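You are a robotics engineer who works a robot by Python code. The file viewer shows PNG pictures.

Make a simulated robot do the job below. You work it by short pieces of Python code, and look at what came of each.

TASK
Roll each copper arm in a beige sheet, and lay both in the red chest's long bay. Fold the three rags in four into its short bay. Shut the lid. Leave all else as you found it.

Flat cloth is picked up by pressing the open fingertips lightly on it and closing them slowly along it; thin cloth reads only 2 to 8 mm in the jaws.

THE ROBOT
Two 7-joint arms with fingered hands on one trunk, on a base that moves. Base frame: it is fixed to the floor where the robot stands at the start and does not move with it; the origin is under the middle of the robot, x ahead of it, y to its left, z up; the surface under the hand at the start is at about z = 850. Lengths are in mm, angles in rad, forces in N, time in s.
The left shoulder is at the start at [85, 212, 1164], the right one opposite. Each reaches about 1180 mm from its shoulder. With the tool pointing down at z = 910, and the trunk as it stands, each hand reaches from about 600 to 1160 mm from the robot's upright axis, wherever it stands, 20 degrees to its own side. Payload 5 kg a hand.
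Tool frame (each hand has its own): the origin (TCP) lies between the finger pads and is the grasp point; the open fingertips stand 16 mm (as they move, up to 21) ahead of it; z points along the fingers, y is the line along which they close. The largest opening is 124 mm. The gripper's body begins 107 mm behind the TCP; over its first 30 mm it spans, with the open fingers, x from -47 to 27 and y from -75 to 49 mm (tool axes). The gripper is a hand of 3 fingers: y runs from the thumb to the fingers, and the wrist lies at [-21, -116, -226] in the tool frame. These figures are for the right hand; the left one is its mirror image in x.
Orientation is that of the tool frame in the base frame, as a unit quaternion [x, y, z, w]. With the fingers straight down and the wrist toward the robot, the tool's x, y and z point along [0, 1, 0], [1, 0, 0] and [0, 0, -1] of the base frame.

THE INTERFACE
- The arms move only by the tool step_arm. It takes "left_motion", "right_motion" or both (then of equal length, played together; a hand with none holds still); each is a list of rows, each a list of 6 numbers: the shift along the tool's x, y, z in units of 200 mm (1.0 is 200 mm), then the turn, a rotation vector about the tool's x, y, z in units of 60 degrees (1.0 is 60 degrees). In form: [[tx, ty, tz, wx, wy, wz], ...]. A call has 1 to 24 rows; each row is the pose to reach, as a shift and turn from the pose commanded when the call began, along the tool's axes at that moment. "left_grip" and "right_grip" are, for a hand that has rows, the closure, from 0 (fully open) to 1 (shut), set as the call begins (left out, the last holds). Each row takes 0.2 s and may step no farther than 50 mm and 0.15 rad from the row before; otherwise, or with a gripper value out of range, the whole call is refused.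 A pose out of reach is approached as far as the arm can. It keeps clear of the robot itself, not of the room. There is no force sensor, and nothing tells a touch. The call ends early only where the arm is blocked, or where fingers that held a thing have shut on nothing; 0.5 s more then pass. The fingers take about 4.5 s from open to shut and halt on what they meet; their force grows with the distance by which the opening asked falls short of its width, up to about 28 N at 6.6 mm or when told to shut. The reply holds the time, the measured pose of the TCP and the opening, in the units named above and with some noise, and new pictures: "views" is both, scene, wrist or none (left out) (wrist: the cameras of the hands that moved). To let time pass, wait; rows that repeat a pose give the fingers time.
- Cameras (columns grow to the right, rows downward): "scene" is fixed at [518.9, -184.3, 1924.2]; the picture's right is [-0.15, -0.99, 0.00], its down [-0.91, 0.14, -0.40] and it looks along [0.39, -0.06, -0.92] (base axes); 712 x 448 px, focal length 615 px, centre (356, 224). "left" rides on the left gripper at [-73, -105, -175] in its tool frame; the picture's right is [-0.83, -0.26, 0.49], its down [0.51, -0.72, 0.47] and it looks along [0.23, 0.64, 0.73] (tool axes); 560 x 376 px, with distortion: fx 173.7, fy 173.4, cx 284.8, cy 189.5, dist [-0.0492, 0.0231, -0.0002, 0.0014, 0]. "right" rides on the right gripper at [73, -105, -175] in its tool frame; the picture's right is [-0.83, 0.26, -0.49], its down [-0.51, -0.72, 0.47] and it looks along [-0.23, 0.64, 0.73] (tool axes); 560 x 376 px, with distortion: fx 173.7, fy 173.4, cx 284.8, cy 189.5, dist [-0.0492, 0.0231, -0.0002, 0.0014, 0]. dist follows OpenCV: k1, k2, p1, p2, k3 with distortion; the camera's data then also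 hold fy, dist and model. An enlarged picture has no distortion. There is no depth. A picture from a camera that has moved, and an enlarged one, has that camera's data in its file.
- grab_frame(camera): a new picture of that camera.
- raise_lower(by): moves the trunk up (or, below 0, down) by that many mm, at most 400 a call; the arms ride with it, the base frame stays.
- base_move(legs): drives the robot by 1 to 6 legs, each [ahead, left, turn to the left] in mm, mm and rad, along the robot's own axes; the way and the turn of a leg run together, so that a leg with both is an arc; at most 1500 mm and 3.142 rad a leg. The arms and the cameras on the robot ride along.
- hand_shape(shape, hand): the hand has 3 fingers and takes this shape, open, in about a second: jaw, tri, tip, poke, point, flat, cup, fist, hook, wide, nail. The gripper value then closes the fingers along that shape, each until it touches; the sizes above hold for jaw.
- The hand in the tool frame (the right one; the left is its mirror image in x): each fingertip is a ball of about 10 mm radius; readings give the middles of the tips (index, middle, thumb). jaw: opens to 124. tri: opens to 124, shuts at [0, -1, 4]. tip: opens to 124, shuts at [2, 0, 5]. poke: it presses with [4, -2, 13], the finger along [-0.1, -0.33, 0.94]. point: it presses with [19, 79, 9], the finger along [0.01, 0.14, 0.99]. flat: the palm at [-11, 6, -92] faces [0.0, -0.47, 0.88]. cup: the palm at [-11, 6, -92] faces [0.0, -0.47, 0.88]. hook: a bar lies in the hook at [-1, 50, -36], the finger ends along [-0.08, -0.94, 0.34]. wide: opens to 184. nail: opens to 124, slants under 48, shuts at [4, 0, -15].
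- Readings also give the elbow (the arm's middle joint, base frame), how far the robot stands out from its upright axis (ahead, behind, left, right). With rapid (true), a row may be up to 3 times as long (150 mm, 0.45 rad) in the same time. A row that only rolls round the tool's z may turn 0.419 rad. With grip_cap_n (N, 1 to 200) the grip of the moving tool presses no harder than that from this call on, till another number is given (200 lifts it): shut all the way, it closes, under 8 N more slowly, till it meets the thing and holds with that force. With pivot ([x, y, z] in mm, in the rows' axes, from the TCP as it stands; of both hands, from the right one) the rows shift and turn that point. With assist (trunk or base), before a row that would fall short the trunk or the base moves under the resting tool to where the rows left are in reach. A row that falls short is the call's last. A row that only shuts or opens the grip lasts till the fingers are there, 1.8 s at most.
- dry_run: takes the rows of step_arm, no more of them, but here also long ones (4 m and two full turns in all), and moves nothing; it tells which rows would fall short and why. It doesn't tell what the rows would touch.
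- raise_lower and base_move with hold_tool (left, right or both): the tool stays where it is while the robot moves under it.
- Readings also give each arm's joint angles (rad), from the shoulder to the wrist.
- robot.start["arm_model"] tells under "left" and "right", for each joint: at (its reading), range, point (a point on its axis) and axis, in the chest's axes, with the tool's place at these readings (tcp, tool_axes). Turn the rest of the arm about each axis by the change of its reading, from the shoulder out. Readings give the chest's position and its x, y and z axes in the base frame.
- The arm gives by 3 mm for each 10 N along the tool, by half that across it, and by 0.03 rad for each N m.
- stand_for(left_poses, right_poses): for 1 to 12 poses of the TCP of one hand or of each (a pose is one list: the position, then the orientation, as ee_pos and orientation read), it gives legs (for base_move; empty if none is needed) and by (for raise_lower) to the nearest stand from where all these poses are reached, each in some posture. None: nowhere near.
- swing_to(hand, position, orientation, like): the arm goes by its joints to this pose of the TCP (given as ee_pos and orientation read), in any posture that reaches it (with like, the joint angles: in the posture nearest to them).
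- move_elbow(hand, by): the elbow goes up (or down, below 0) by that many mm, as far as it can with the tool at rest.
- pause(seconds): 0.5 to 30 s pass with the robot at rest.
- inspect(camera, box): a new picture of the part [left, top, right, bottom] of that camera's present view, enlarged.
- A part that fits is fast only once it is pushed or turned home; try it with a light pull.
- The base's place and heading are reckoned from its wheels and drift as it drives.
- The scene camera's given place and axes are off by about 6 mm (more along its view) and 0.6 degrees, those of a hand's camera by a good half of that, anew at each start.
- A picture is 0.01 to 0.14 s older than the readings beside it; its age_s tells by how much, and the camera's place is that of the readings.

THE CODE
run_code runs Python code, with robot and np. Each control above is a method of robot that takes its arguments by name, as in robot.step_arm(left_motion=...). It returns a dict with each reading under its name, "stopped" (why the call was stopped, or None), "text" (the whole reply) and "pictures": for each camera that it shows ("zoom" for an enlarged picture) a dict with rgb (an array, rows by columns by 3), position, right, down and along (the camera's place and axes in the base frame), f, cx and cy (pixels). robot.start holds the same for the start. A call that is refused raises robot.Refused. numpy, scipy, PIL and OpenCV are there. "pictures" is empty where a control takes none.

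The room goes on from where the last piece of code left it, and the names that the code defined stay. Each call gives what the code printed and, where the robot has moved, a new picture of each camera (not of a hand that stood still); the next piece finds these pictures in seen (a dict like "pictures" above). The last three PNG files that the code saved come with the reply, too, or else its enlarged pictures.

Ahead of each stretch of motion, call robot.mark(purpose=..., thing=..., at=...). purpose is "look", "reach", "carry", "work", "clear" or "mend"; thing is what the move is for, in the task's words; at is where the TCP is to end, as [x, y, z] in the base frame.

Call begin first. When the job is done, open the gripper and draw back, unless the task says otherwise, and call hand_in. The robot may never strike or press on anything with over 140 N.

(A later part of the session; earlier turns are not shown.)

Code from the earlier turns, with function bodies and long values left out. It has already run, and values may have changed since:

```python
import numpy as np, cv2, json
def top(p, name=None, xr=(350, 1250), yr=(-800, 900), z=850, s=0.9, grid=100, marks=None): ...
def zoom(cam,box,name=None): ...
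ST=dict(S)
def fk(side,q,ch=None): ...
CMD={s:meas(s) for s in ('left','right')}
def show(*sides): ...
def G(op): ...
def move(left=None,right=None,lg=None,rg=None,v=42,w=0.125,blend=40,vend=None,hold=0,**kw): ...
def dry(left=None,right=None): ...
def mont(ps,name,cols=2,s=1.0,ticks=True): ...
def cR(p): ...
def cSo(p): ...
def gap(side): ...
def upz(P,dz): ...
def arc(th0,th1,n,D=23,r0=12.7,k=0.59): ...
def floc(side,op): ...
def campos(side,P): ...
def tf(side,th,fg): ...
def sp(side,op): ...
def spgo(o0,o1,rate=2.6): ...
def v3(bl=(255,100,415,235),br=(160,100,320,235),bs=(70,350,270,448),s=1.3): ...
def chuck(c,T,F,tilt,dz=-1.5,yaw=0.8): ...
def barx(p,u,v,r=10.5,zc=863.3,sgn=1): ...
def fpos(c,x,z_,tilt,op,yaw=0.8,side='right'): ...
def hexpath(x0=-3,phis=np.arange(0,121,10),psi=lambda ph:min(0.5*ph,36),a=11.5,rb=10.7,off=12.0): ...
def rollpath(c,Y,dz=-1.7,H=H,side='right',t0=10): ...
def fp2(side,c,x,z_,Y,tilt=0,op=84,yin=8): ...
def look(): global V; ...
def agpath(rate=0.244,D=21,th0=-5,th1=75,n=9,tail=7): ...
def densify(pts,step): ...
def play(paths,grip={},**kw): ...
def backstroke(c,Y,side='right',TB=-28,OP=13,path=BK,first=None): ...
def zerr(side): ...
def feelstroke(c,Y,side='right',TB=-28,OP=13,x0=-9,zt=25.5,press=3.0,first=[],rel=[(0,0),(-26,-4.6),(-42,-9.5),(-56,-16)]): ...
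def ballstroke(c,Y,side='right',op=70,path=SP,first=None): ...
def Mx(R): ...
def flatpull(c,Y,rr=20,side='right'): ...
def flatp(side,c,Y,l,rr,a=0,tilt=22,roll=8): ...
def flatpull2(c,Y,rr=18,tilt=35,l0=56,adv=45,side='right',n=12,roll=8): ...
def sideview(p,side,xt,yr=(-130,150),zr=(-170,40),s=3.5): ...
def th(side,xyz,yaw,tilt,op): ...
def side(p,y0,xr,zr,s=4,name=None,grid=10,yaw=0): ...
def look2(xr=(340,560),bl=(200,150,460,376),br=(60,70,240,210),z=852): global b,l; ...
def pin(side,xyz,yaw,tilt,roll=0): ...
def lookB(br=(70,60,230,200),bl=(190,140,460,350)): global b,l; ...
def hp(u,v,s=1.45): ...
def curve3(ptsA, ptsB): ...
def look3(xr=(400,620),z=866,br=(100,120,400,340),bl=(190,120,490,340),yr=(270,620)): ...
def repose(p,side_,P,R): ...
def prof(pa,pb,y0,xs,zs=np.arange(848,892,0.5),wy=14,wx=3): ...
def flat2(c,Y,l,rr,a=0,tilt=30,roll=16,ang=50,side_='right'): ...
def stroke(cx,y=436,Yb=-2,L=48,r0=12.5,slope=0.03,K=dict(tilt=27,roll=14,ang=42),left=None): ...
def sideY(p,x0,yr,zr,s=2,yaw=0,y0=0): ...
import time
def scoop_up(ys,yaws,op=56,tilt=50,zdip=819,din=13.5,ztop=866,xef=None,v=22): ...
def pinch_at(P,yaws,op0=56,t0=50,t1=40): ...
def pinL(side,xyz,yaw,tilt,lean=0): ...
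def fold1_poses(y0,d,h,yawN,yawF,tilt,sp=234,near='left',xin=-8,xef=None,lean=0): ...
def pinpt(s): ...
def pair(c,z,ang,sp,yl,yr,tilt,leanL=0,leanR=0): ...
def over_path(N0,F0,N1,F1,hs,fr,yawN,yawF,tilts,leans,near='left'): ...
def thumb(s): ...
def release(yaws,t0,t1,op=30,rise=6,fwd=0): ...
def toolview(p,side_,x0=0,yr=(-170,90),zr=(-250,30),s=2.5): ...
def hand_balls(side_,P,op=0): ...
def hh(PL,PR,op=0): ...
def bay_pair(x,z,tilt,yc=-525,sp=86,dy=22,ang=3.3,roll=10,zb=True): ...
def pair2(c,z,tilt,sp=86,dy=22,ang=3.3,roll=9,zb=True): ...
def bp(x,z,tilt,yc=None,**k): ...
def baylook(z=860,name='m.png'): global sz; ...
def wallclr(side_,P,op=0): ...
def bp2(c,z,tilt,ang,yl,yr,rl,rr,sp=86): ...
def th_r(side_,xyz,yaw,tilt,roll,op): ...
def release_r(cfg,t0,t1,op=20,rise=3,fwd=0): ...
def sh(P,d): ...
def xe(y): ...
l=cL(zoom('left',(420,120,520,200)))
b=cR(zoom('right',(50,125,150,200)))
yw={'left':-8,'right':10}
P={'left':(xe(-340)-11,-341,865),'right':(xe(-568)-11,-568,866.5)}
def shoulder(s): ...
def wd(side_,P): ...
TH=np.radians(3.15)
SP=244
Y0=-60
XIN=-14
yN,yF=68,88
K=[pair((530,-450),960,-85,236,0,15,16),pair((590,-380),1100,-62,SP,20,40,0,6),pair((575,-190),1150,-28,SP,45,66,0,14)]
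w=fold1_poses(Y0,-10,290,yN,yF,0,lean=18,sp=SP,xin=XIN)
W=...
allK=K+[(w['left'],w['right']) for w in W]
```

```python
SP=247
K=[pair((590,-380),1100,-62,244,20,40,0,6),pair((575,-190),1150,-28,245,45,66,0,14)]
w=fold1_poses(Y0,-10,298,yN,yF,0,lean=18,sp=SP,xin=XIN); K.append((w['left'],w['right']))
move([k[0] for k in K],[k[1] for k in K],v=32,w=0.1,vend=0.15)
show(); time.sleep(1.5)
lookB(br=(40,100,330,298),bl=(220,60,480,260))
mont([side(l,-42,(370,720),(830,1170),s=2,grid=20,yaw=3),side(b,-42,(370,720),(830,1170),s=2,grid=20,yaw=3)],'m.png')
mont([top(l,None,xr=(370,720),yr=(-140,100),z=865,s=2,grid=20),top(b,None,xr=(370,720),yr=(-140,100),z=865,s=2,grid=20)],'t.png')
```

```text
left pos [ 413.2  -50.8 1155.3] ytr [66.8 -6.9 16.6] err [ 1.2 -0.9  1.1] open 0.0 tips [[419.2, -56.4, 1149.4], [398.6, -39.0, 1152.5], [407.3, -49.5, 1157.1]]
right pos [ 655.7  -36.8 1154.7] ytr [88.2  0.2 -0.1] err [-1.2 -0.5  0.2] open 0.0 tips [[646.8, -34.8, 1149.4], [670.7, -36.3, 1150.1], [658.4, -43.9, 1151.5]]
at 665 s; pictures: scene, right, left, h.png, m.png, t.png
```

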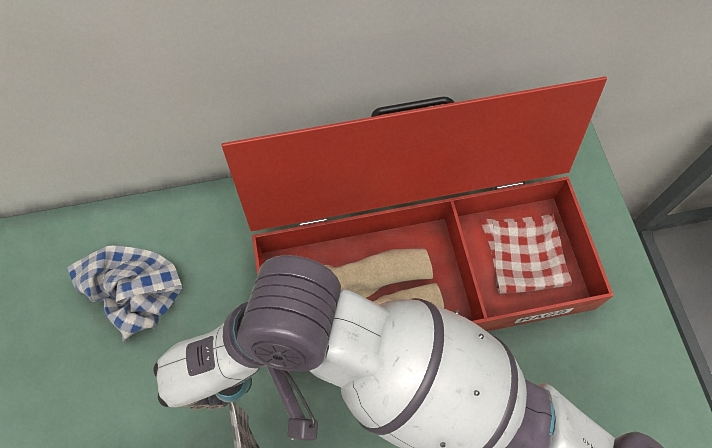

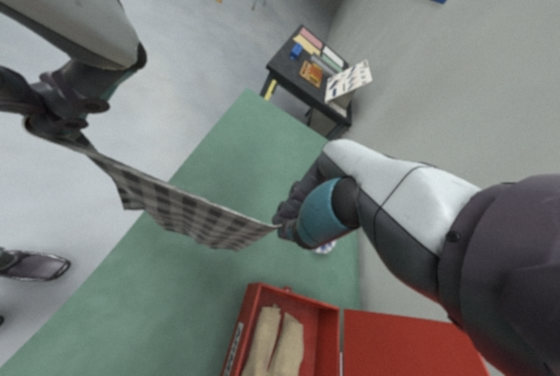

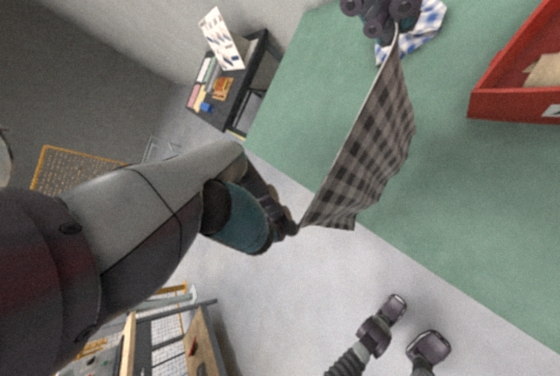

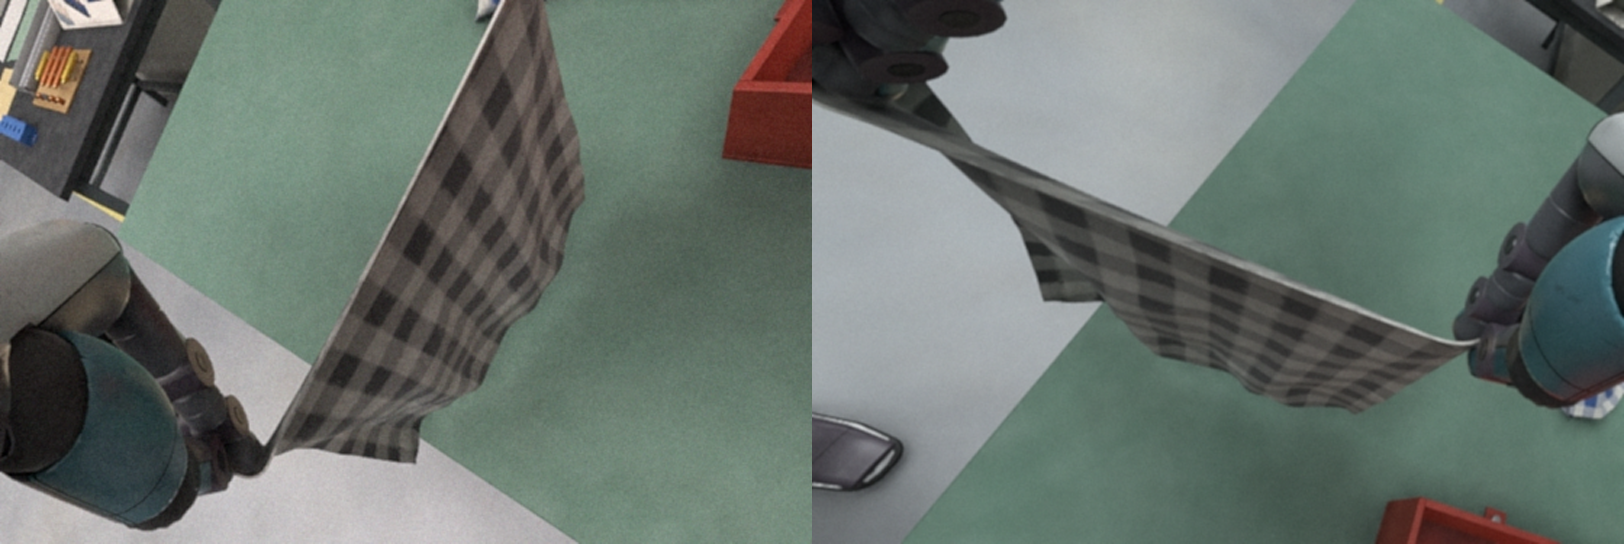

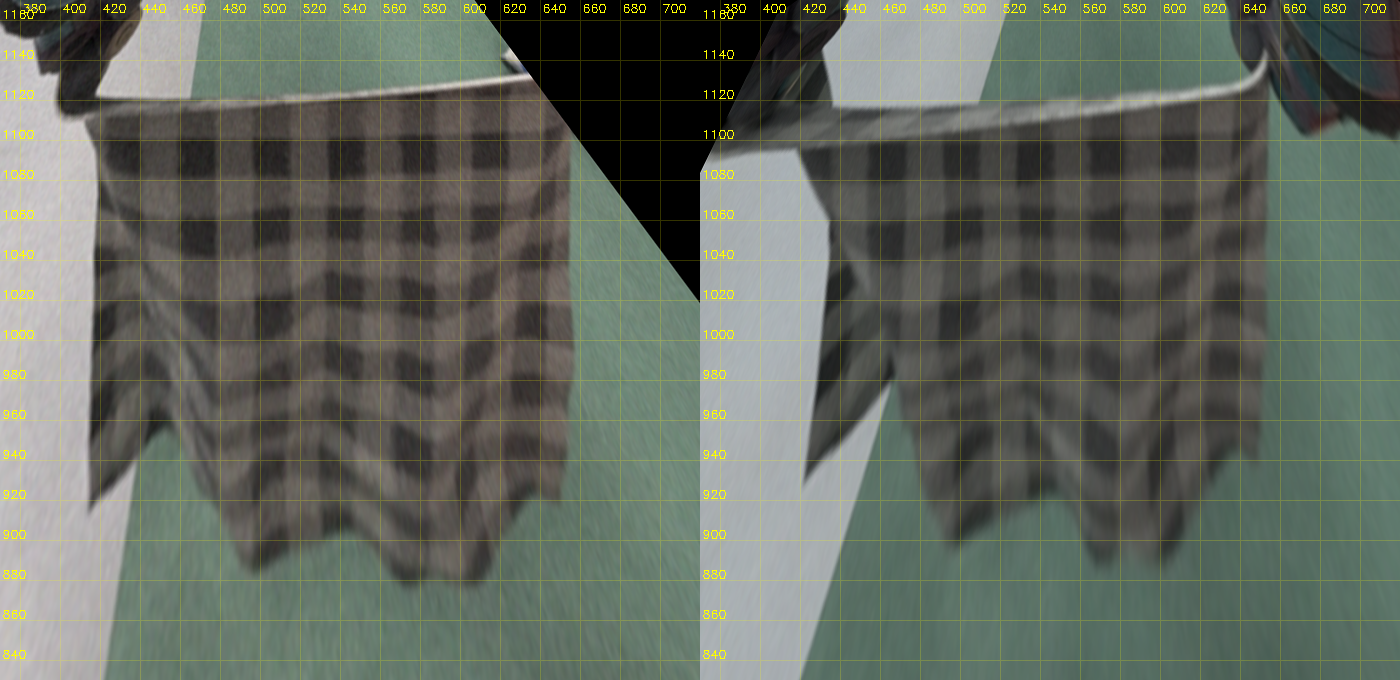

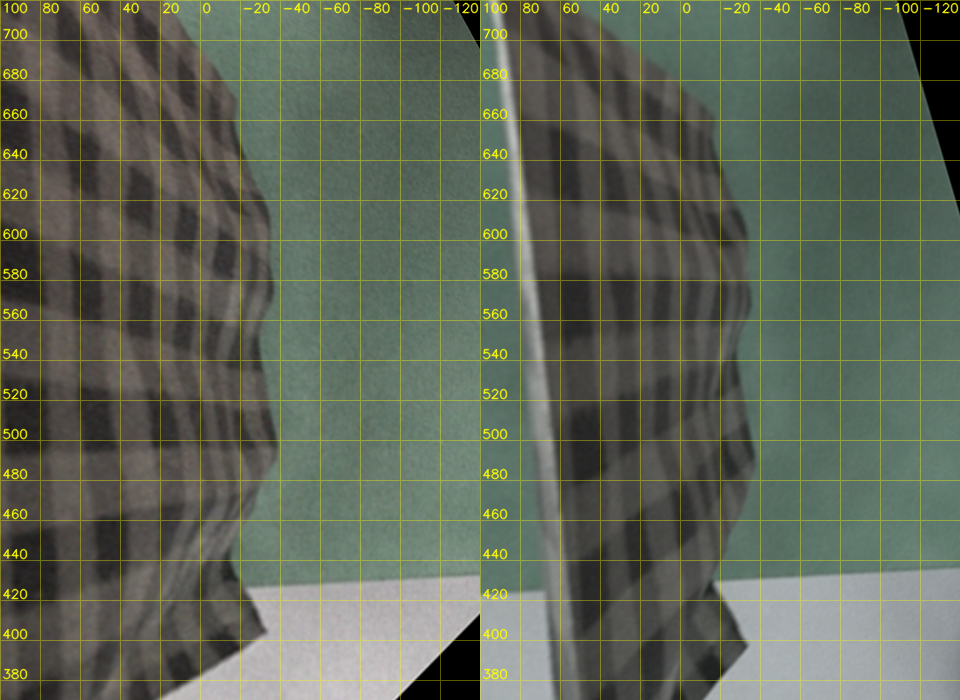

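```python
W=[fold1_poses(Y0,10,268,yN,yF,0,lean=17,sp=SP,xin=XIN),fold1_poses(Y0,135,148,yN,yF,3,lean=8,sp=SP,xin=XIN),fold1_poses(Y0,205,137,yN,yF,3,lean=4,sp=SP,xin=XIN)]
move([w['left'] for w in W],[w['right'] for w in W],v=24,vend=0.2)
show()
lookB(br=(60,60,330,280),bl=(220,30,480,260))
mont([top(l,None,xr=(370,740),yr=(-320,-20),z=851.5,s=2,grid=20),top(b,None,xr=(370,740),yr=(-320,-20),z=851.5,s=2,grid=20)],'m.png')
```

```text
left pos [ 422.9 -265.   994.2] ytr [68.   1.5  3.9] err [ 0.5 -0.2  0.7] open 0.0 tips [[430.3, -270.4, 989.8], [409.5, -252.9, 988.3], [416.8, -263.3, 993.3]]
right pos [ 667.8 -253.1  993.8] ytr [87.9  3.  -0.1] err [-0.9 -1.8  0.3] open 0.0 tips [[659.0, -250.8, 988.6], [682.8, -252.4, 989.3], [670.5, -260.1, 990.2]]
at 669 s; pictures: scene, right, left, h.png, m.png
```

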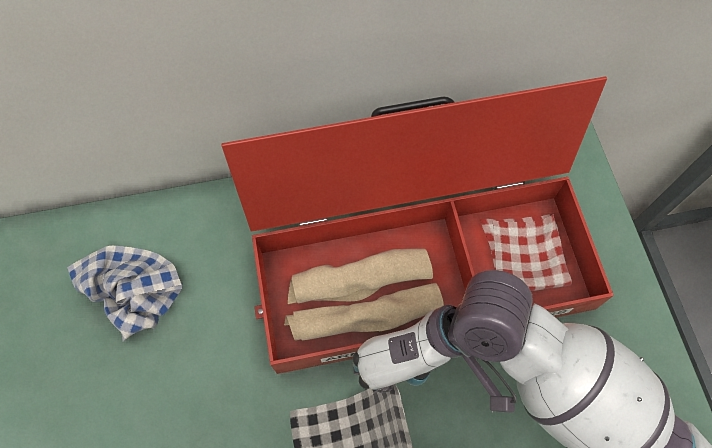

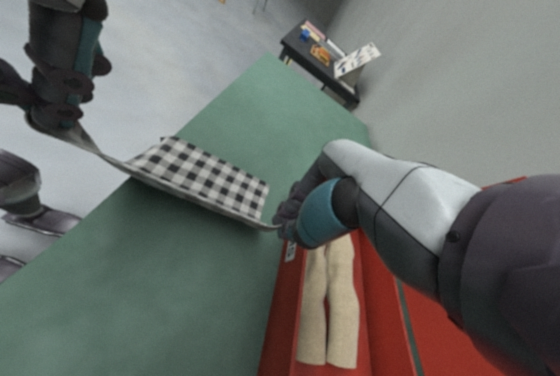

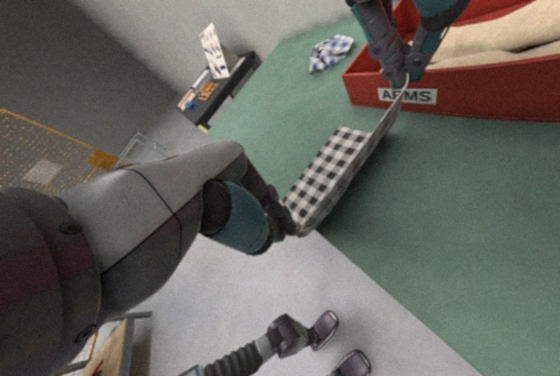

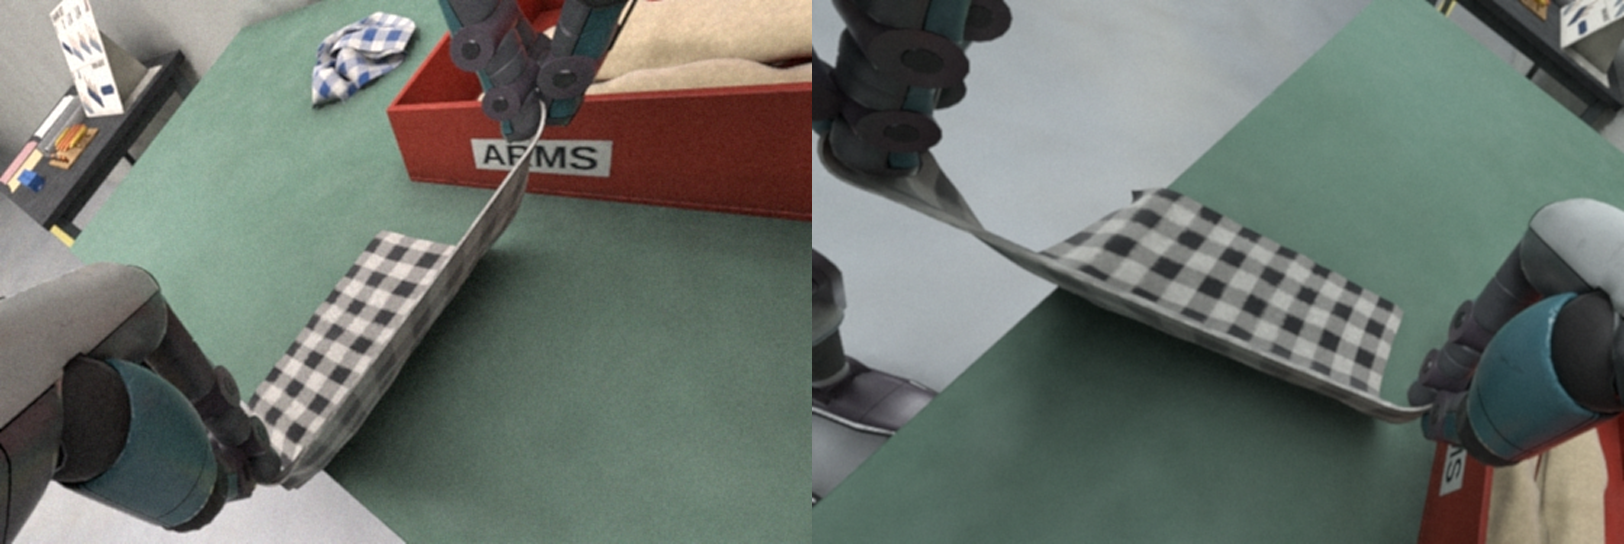

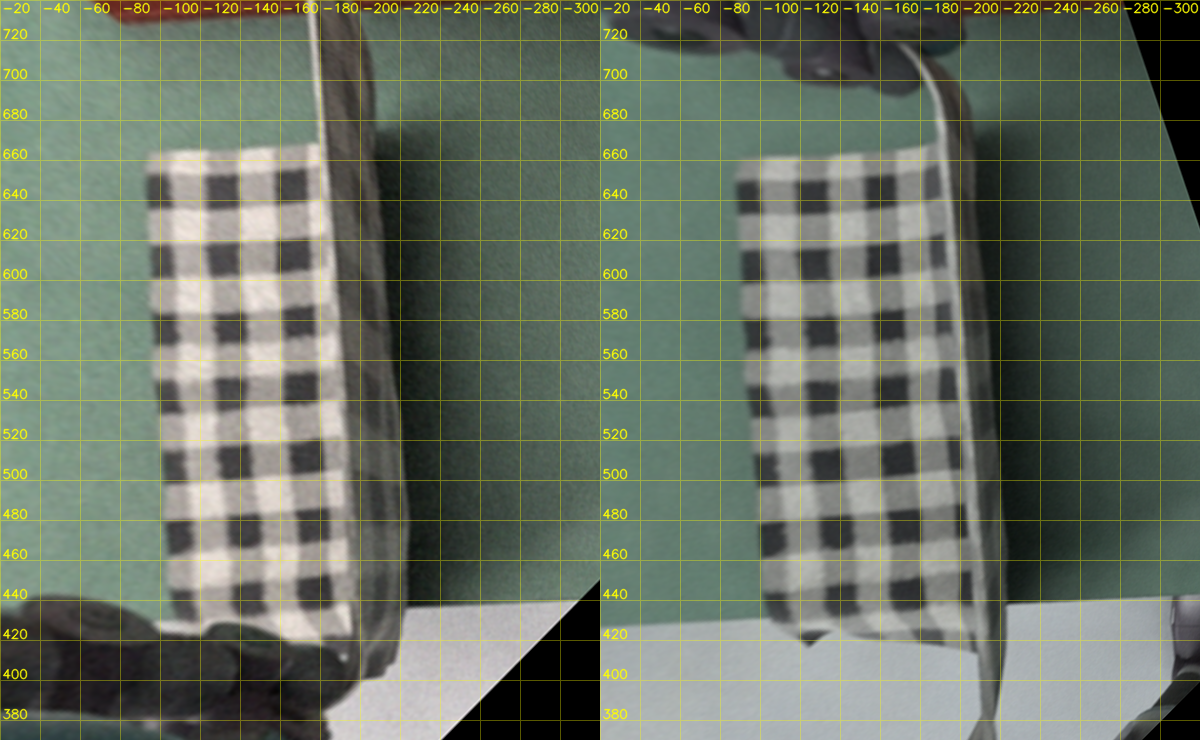

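```python
W=[fold1_poses(Y0,220,138,yN,yF,3,lean=4,sp=SP,xin=-6),fold1_poses(Y0,255,137,yN,yF,3,lean=3,sp=SP,xin=-6)]
r=dry([w['left'] for w in W],[w['right'] for w in W])
if 'every row' in r['text']:
    move([w['left'] for w in W],[w['right'] for w in W],v=24,vend=0.2,blend=8)
    show()
    lookB(br=(100,90,300,250),bl=(250,60,450,250))
    mont([top(l,None,xr=(370,740),yr=(-370,-70),z=851.5,s=2,grid=20),top(b,None,xr=(370,740),yr=(-370,-70),z=851.5,s=2,grid=20)],'m.png')
```

```text
every row is in reach
left fingertips at the last pose, as now bent (base frame): [[441.0, -320.0, 990.0], [420.0, -304.0, 987.0], [427.0, -314.0, 993.0]]
right fingertips at the last pose, as now bent (base frame): [[670.0, -299.0, 988.0], [694.0, -301.0, 989.0], [682.0, -309.0, 990.0]]
left pos [ 433.5 -315.6  993.4] ytr [68.   1.8  3. ] err [ 0.5 -0.9 -0.1] open 0.0 tips [[440.9, -321.0, 989.1], [420.2, -303.5, 987.3], [427.5, -313.9, 992.4]]
right pos [ 678.5 -302.5  992.5] ytr [87.9  3.  -0.1] err [-0.9 -1.3 -1. ] open 0.0 tips [[669.7, -300.2, 987.3], [693.5, -301.8, 988.0], [681.2, -309.5, 988.9]]
at 671 s; pictures: scene, right, left, h.png, m.png
```

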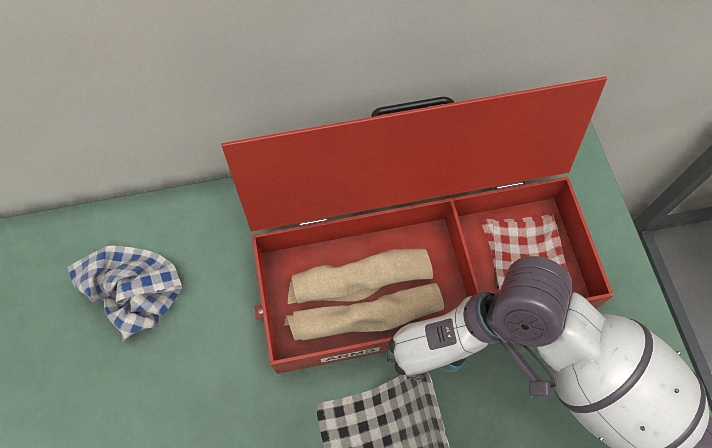

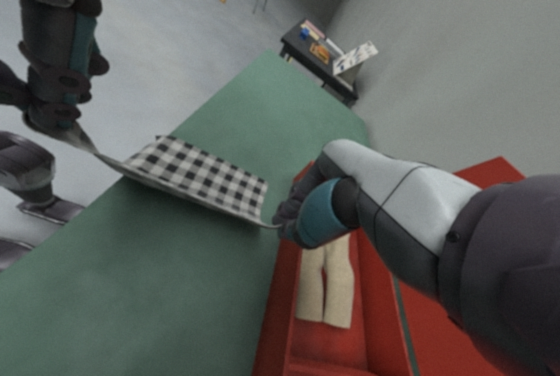

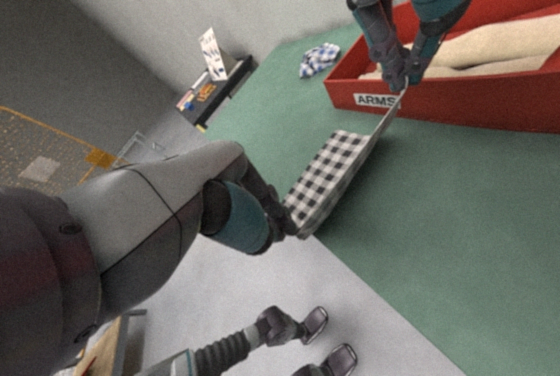

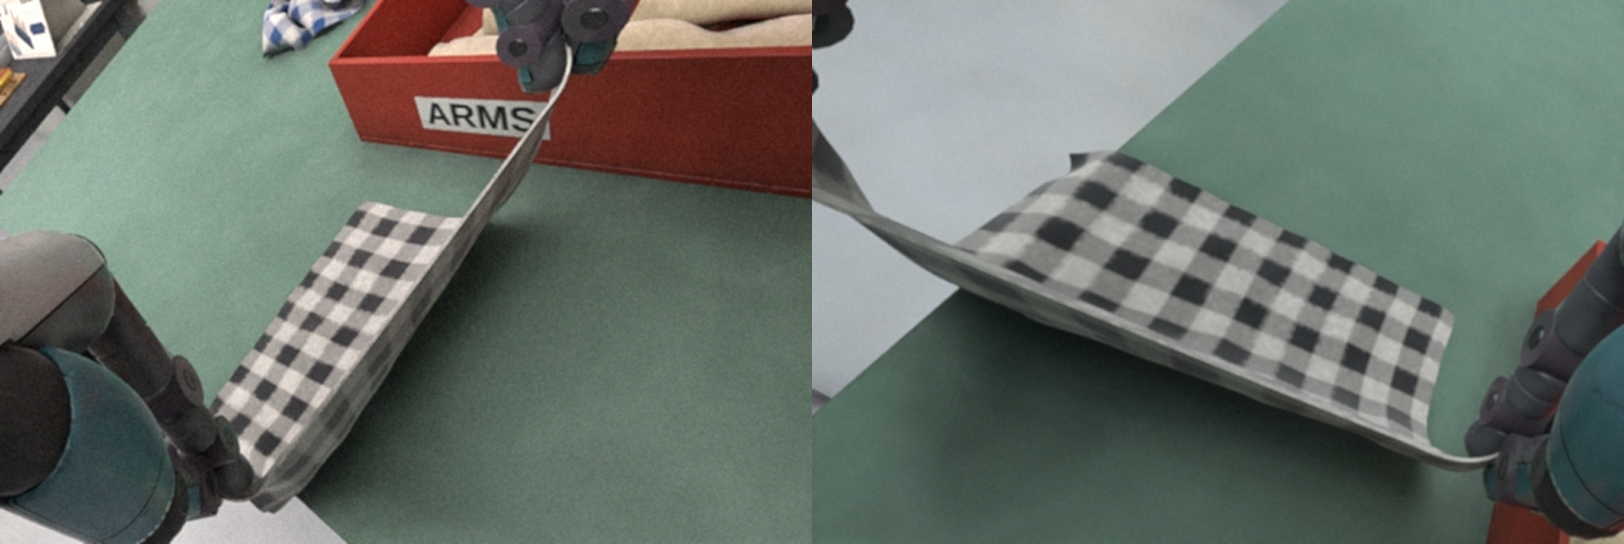

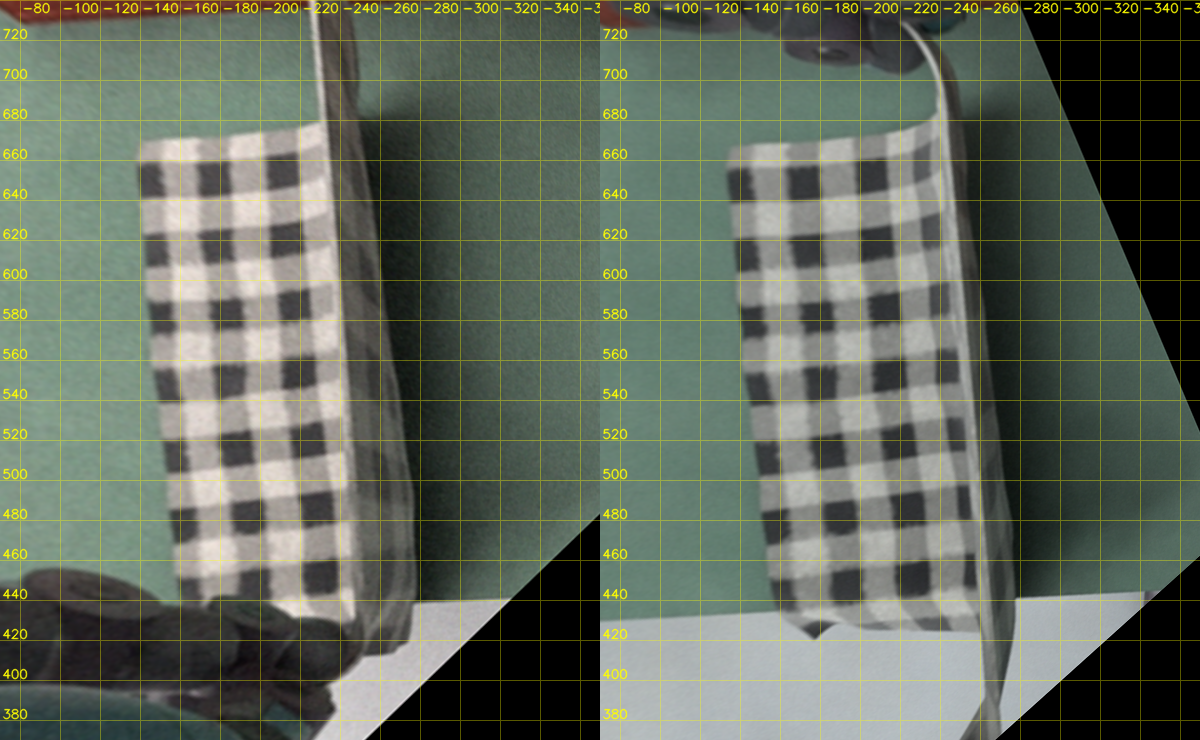

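```python
wp=over_path(pinpt('left'),pinpt('right'),(419.5,-171),(665.5,-148),[130,92,44,20],[0.36,0.72,0.93,1],yN,yF,[-2,-8,-12,-12],[3,3,2,0])
r=dry(wp['left'],wp['right'])
if 'every row' in r['text']:
    move(wp['left'],wp['right'],v=26,vend=0.2,blend=25)
    show()
    lookB(br=(20,60,360,320),bl=(200,20,540,330))
    mont([top(l,None,xr=(370,740),yr=(-340,-80),z=853,s=2,grid=20),top(b,None,xr=(370,740),yr=(-340,-80),z=853,s=2,grid=20)],'m.png')
```

```text
every row is in reach
left fingertips at the last pose, as now bent (base frame): [[428.0, -176.0, 874.0], [407.0, -160.0, 869.0], [414.0, -169.0, 876.0]]
right fingertips at the last pose, as now bent (base frame): [[656.0, -146.0, 872.0], [680.0, -147.0, 874.0], [668.0, -155.0, 876.0]]
left pos [ 420.4 -169.2  876.8] ytr [ 67.9 -12.1   0.1] err [0.4 0.6 0.5] open 0.0 tips [[427.7, -176.2, 874.0], [406.7, -159.0, 868.6], [415.0, -168.2, 877.3]]
right pos [ 664.5 -147.1  877.9] ytr [ 87.8 -11.9   0.1] err [-1.  -0.4  0.1] open 0.0 tips [[655.6, -146.1, 872.4], [679.5, -147.7, 873.1], [667.1, -154.8, 876.2]]
at 674 s; pictures: scene, right, left, h.png, m.png
```

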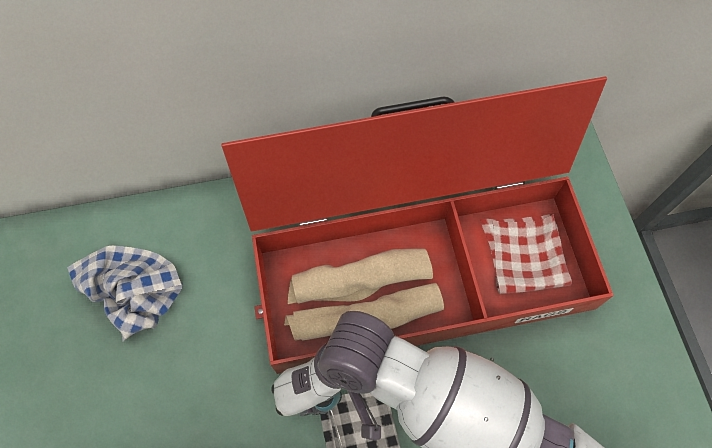

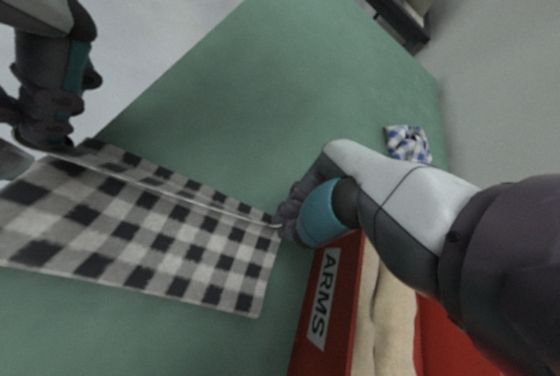

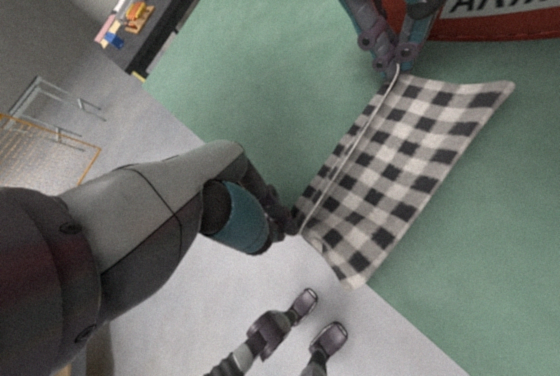

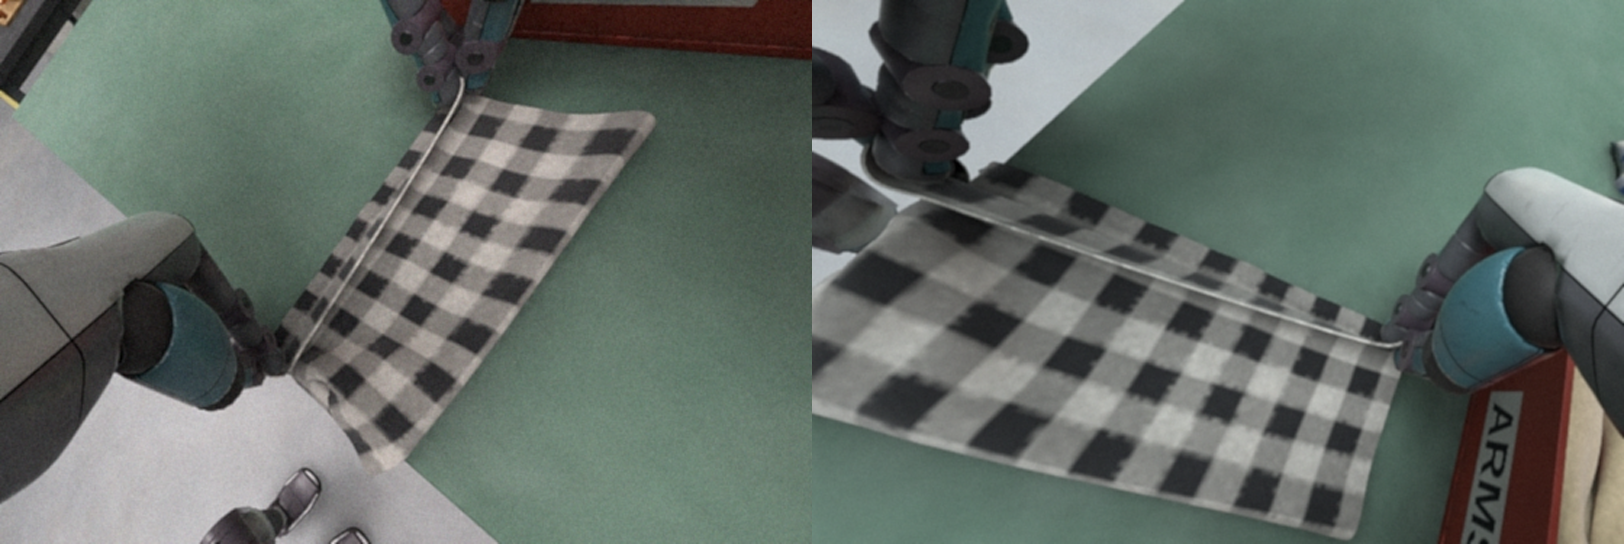

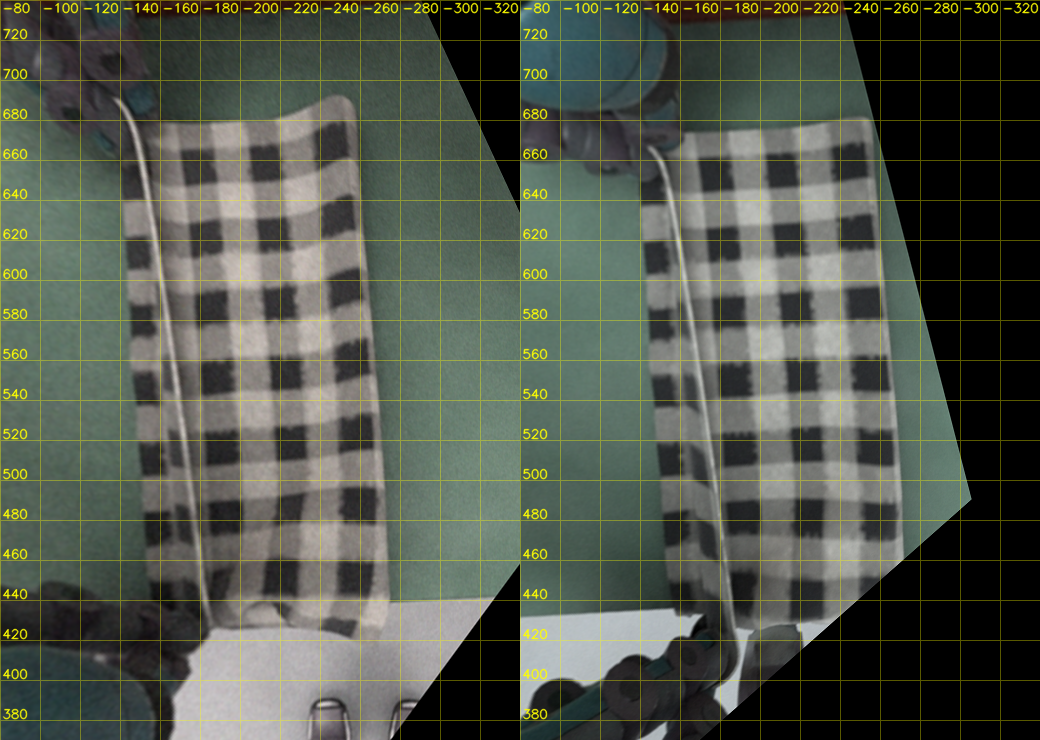

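```python
move([sh(CMD['left'],(-1,20,-1))],[sh(CMD['right'],(-1,12,-1))],v=15)
robot.mark(purpose='clear',thing='black rag',at=[420,-150,910])
pa=release({'left':yN,'right':yF},-12,-4,op=30,rise=4)
play(pa,{'left':G(30),'right':G(30)})
lookB(br=(20,60,360,320),bl=(200,20,540,330))
mont([top(l,None,xr=(370,740),yr=(-340,-80),z=853,s=2,grid=20),top(b,None,xr=(370,740),yr=(-340,-80),z=853,s=2,grid=20)],'m.png')
```

```text
at 677 s; pictures: scene, right, left, h.png, m.png
```

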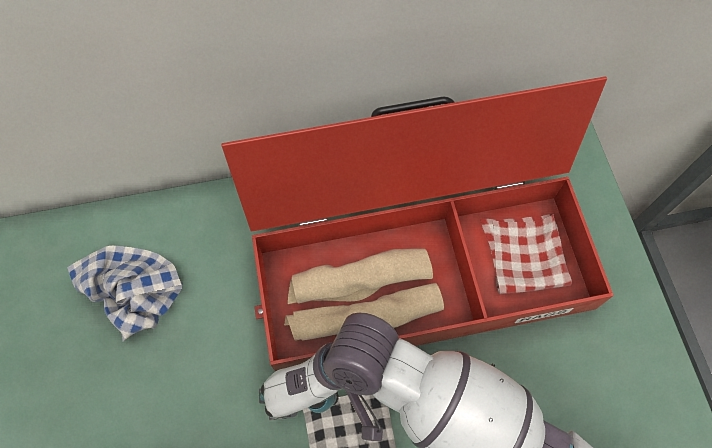

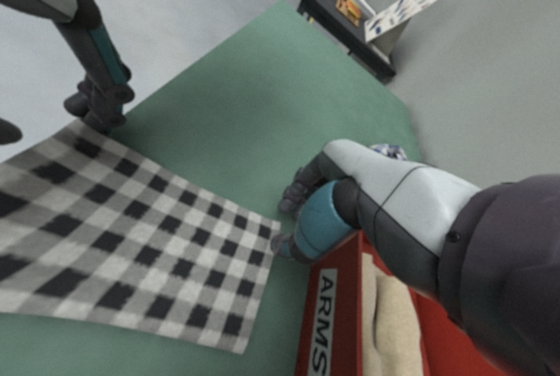

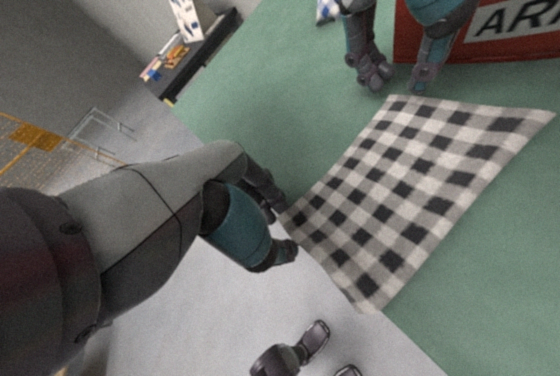

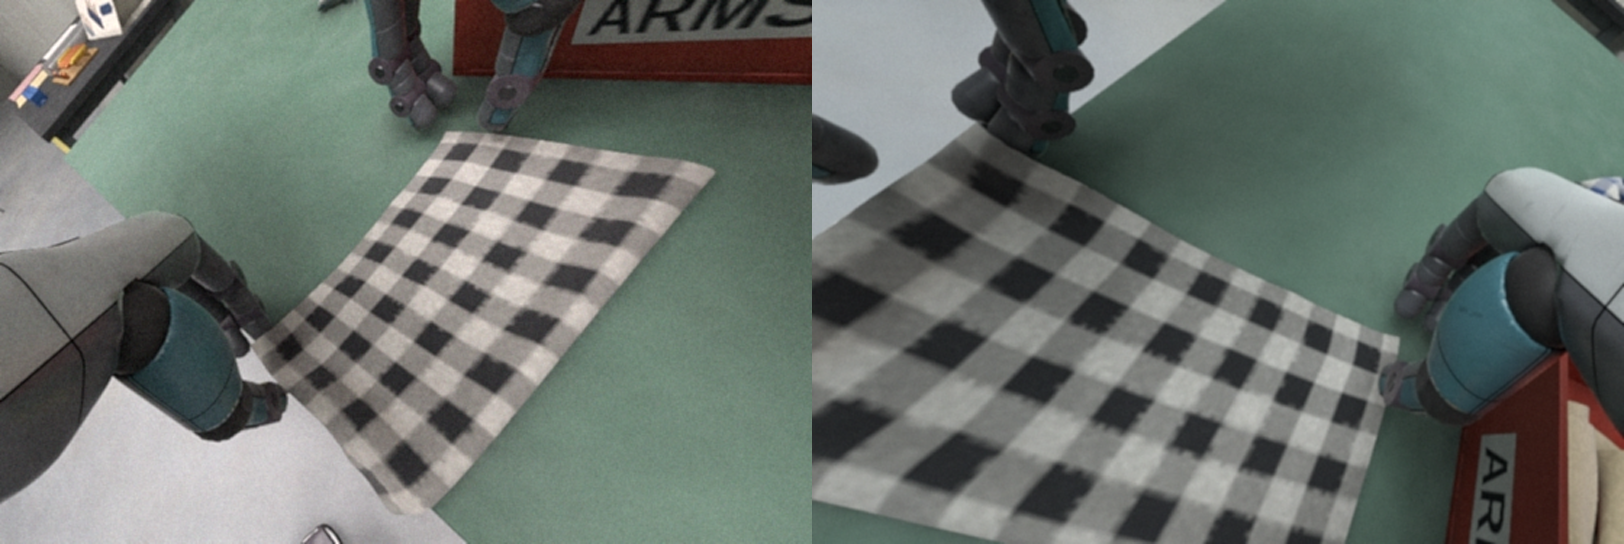

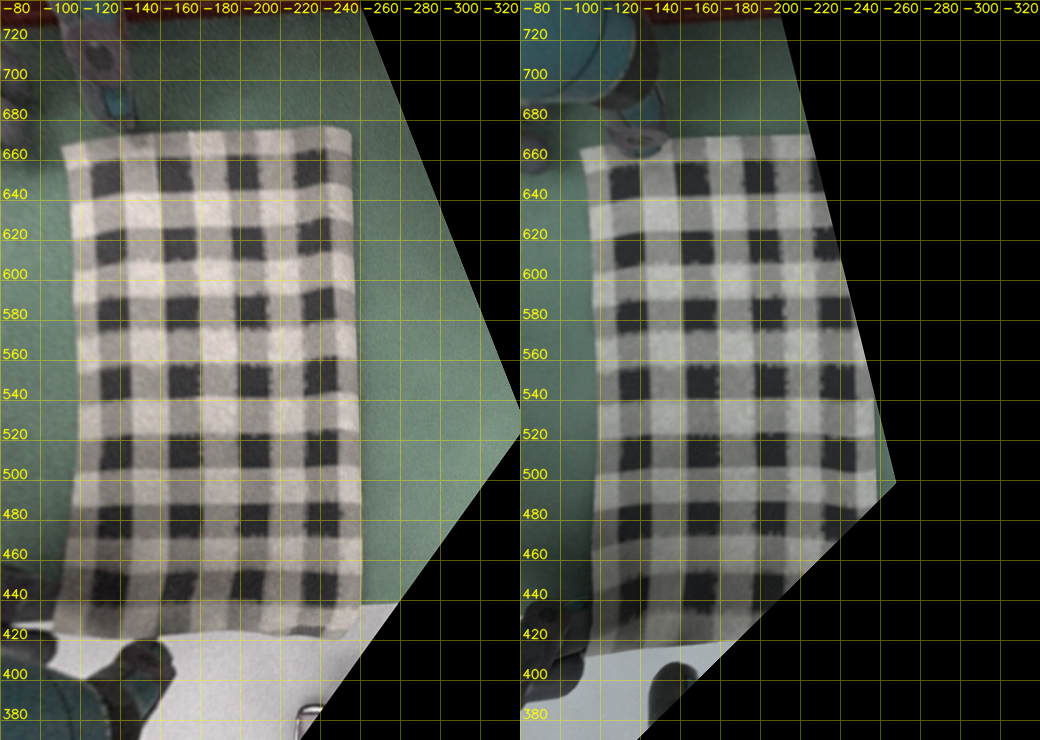

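```python
robot.mark(purpose='mend',thing='black rag',at=[460,-250,866])
yM=64
WL=[upz(CMD['left'],16),th('left',(449,-222,886),yM,2,30),th('left',(449,-222,862.8),yM,3,30)]
WR=[upz(CMD['right'],16),th('right',(646,-220,887),88,2,30),th('right',(646,-220,864.6),88,3,30)]
print([hh(a,b_,30) for a,b_ in zip(WL,WR)])
L9=th('left',(449+6,-222-56,862.8),yM,3,30); R9=th('right',(646+5,-220-42,864.6),88,3,30)
r=dry(WL+[L9],WR+[R9])
if 'every row' in r['text']:
    move(WL,WR,v=26,blend=10); show(); print(zerr('left'),zerr('right'))
```

```text
[90.9, 50.8, 51.9]
every row is in reach
left fingertips at the last pose, as now bent (base frame): [[485.0, -237.0, 862.0], [463.0, -226.0, 862.0], [455.0, -279.0, 862.0]]
right fingertips at the last pose, as now bent (base frame): [[644.0, -212.0, 864.0], [667.0, -212.0, 865.0], [651.0, -263.0, 864.0]]
left pos [ 460.4 -199.8  867.6] ytr [64.   3.2  0.2] err [ 0.7 -0.5  1.1] open 30.2 tips [[479.3, -180.5, 863.2], [457.8, -170.3, 863.4], [448.5, -223.6, 862.8]]
right pos [ 645.4 -195.7  870.4] ytr [87.9  2.9 -0.2] err [-1.1 -0.8  2.1] open 31.3 tips [[638.2, -170.4, 865.8], [660.6, -170.6, 866.9], [644.8, -220.1, 866.2]]
1.1414978420659736 2.14149784206586
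at 678 s; pictures: scene, right, left
```

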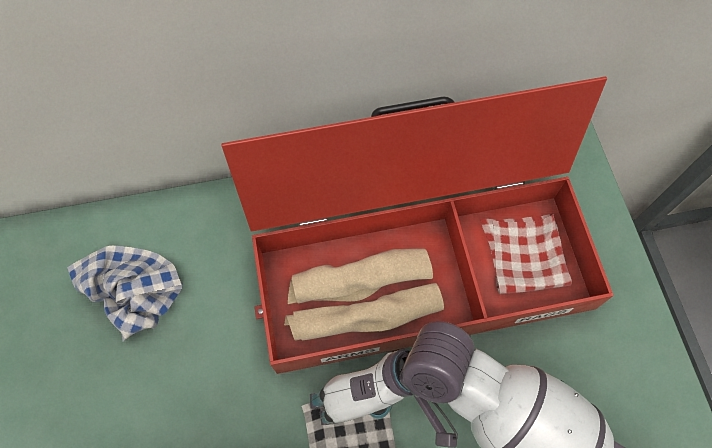

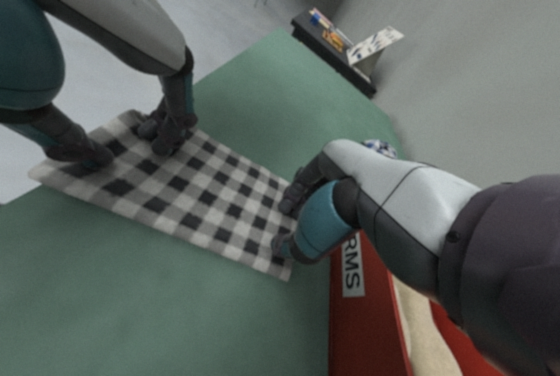

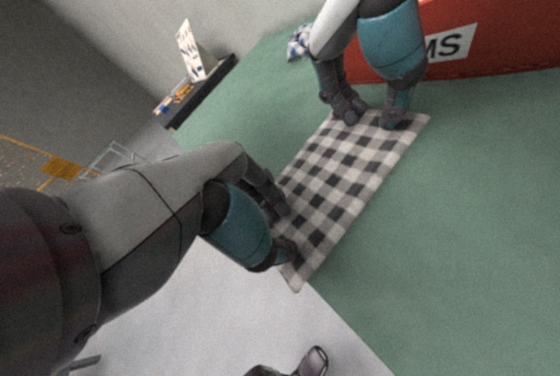

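```python
L9=th('left',(449+5,-222-50,862.3),yM,3,30); R9=th('right',(646+4,-220-38,865.2),88,3,30)
move([L9],[R9],v=16); show(); print(zerr('left'),zerr('right'))
lookB(br=(60,60,380,320),bl=(220,40,500,330))
sz=cSo(zoom('scene',(280,360,460,448)))
mont([top(p,None,xr=(380,720),yr=(-340,-100),z=853,s=2.2,grid=20) for p in (l,b,sz)],'m.png',cols=3)
```

```text
left pos [ 465.2 -249.4  867.8] ytr [64.  3.  0.] err [ 0.5 -0.1  1.8] open 29.7 tips [[484.1, -230.1, 863.4], [462.6, -219.9, 863.5], [454.0, -272.0, 863.4]]
right pos [ 650.1 -232.9  870.1] ytr [87.8  2.9 -0.2] err [-0.4 -0.   1.2] open 31.6 tips [[642.9, -207.6, 865.5], [665.3, -207.9, 866.6], [649.5, -259.4, 866.7]]
1.8414978420659054 1.2414978420658827
at 680 s; pictures: scene, right, left, h.png, m.png
```

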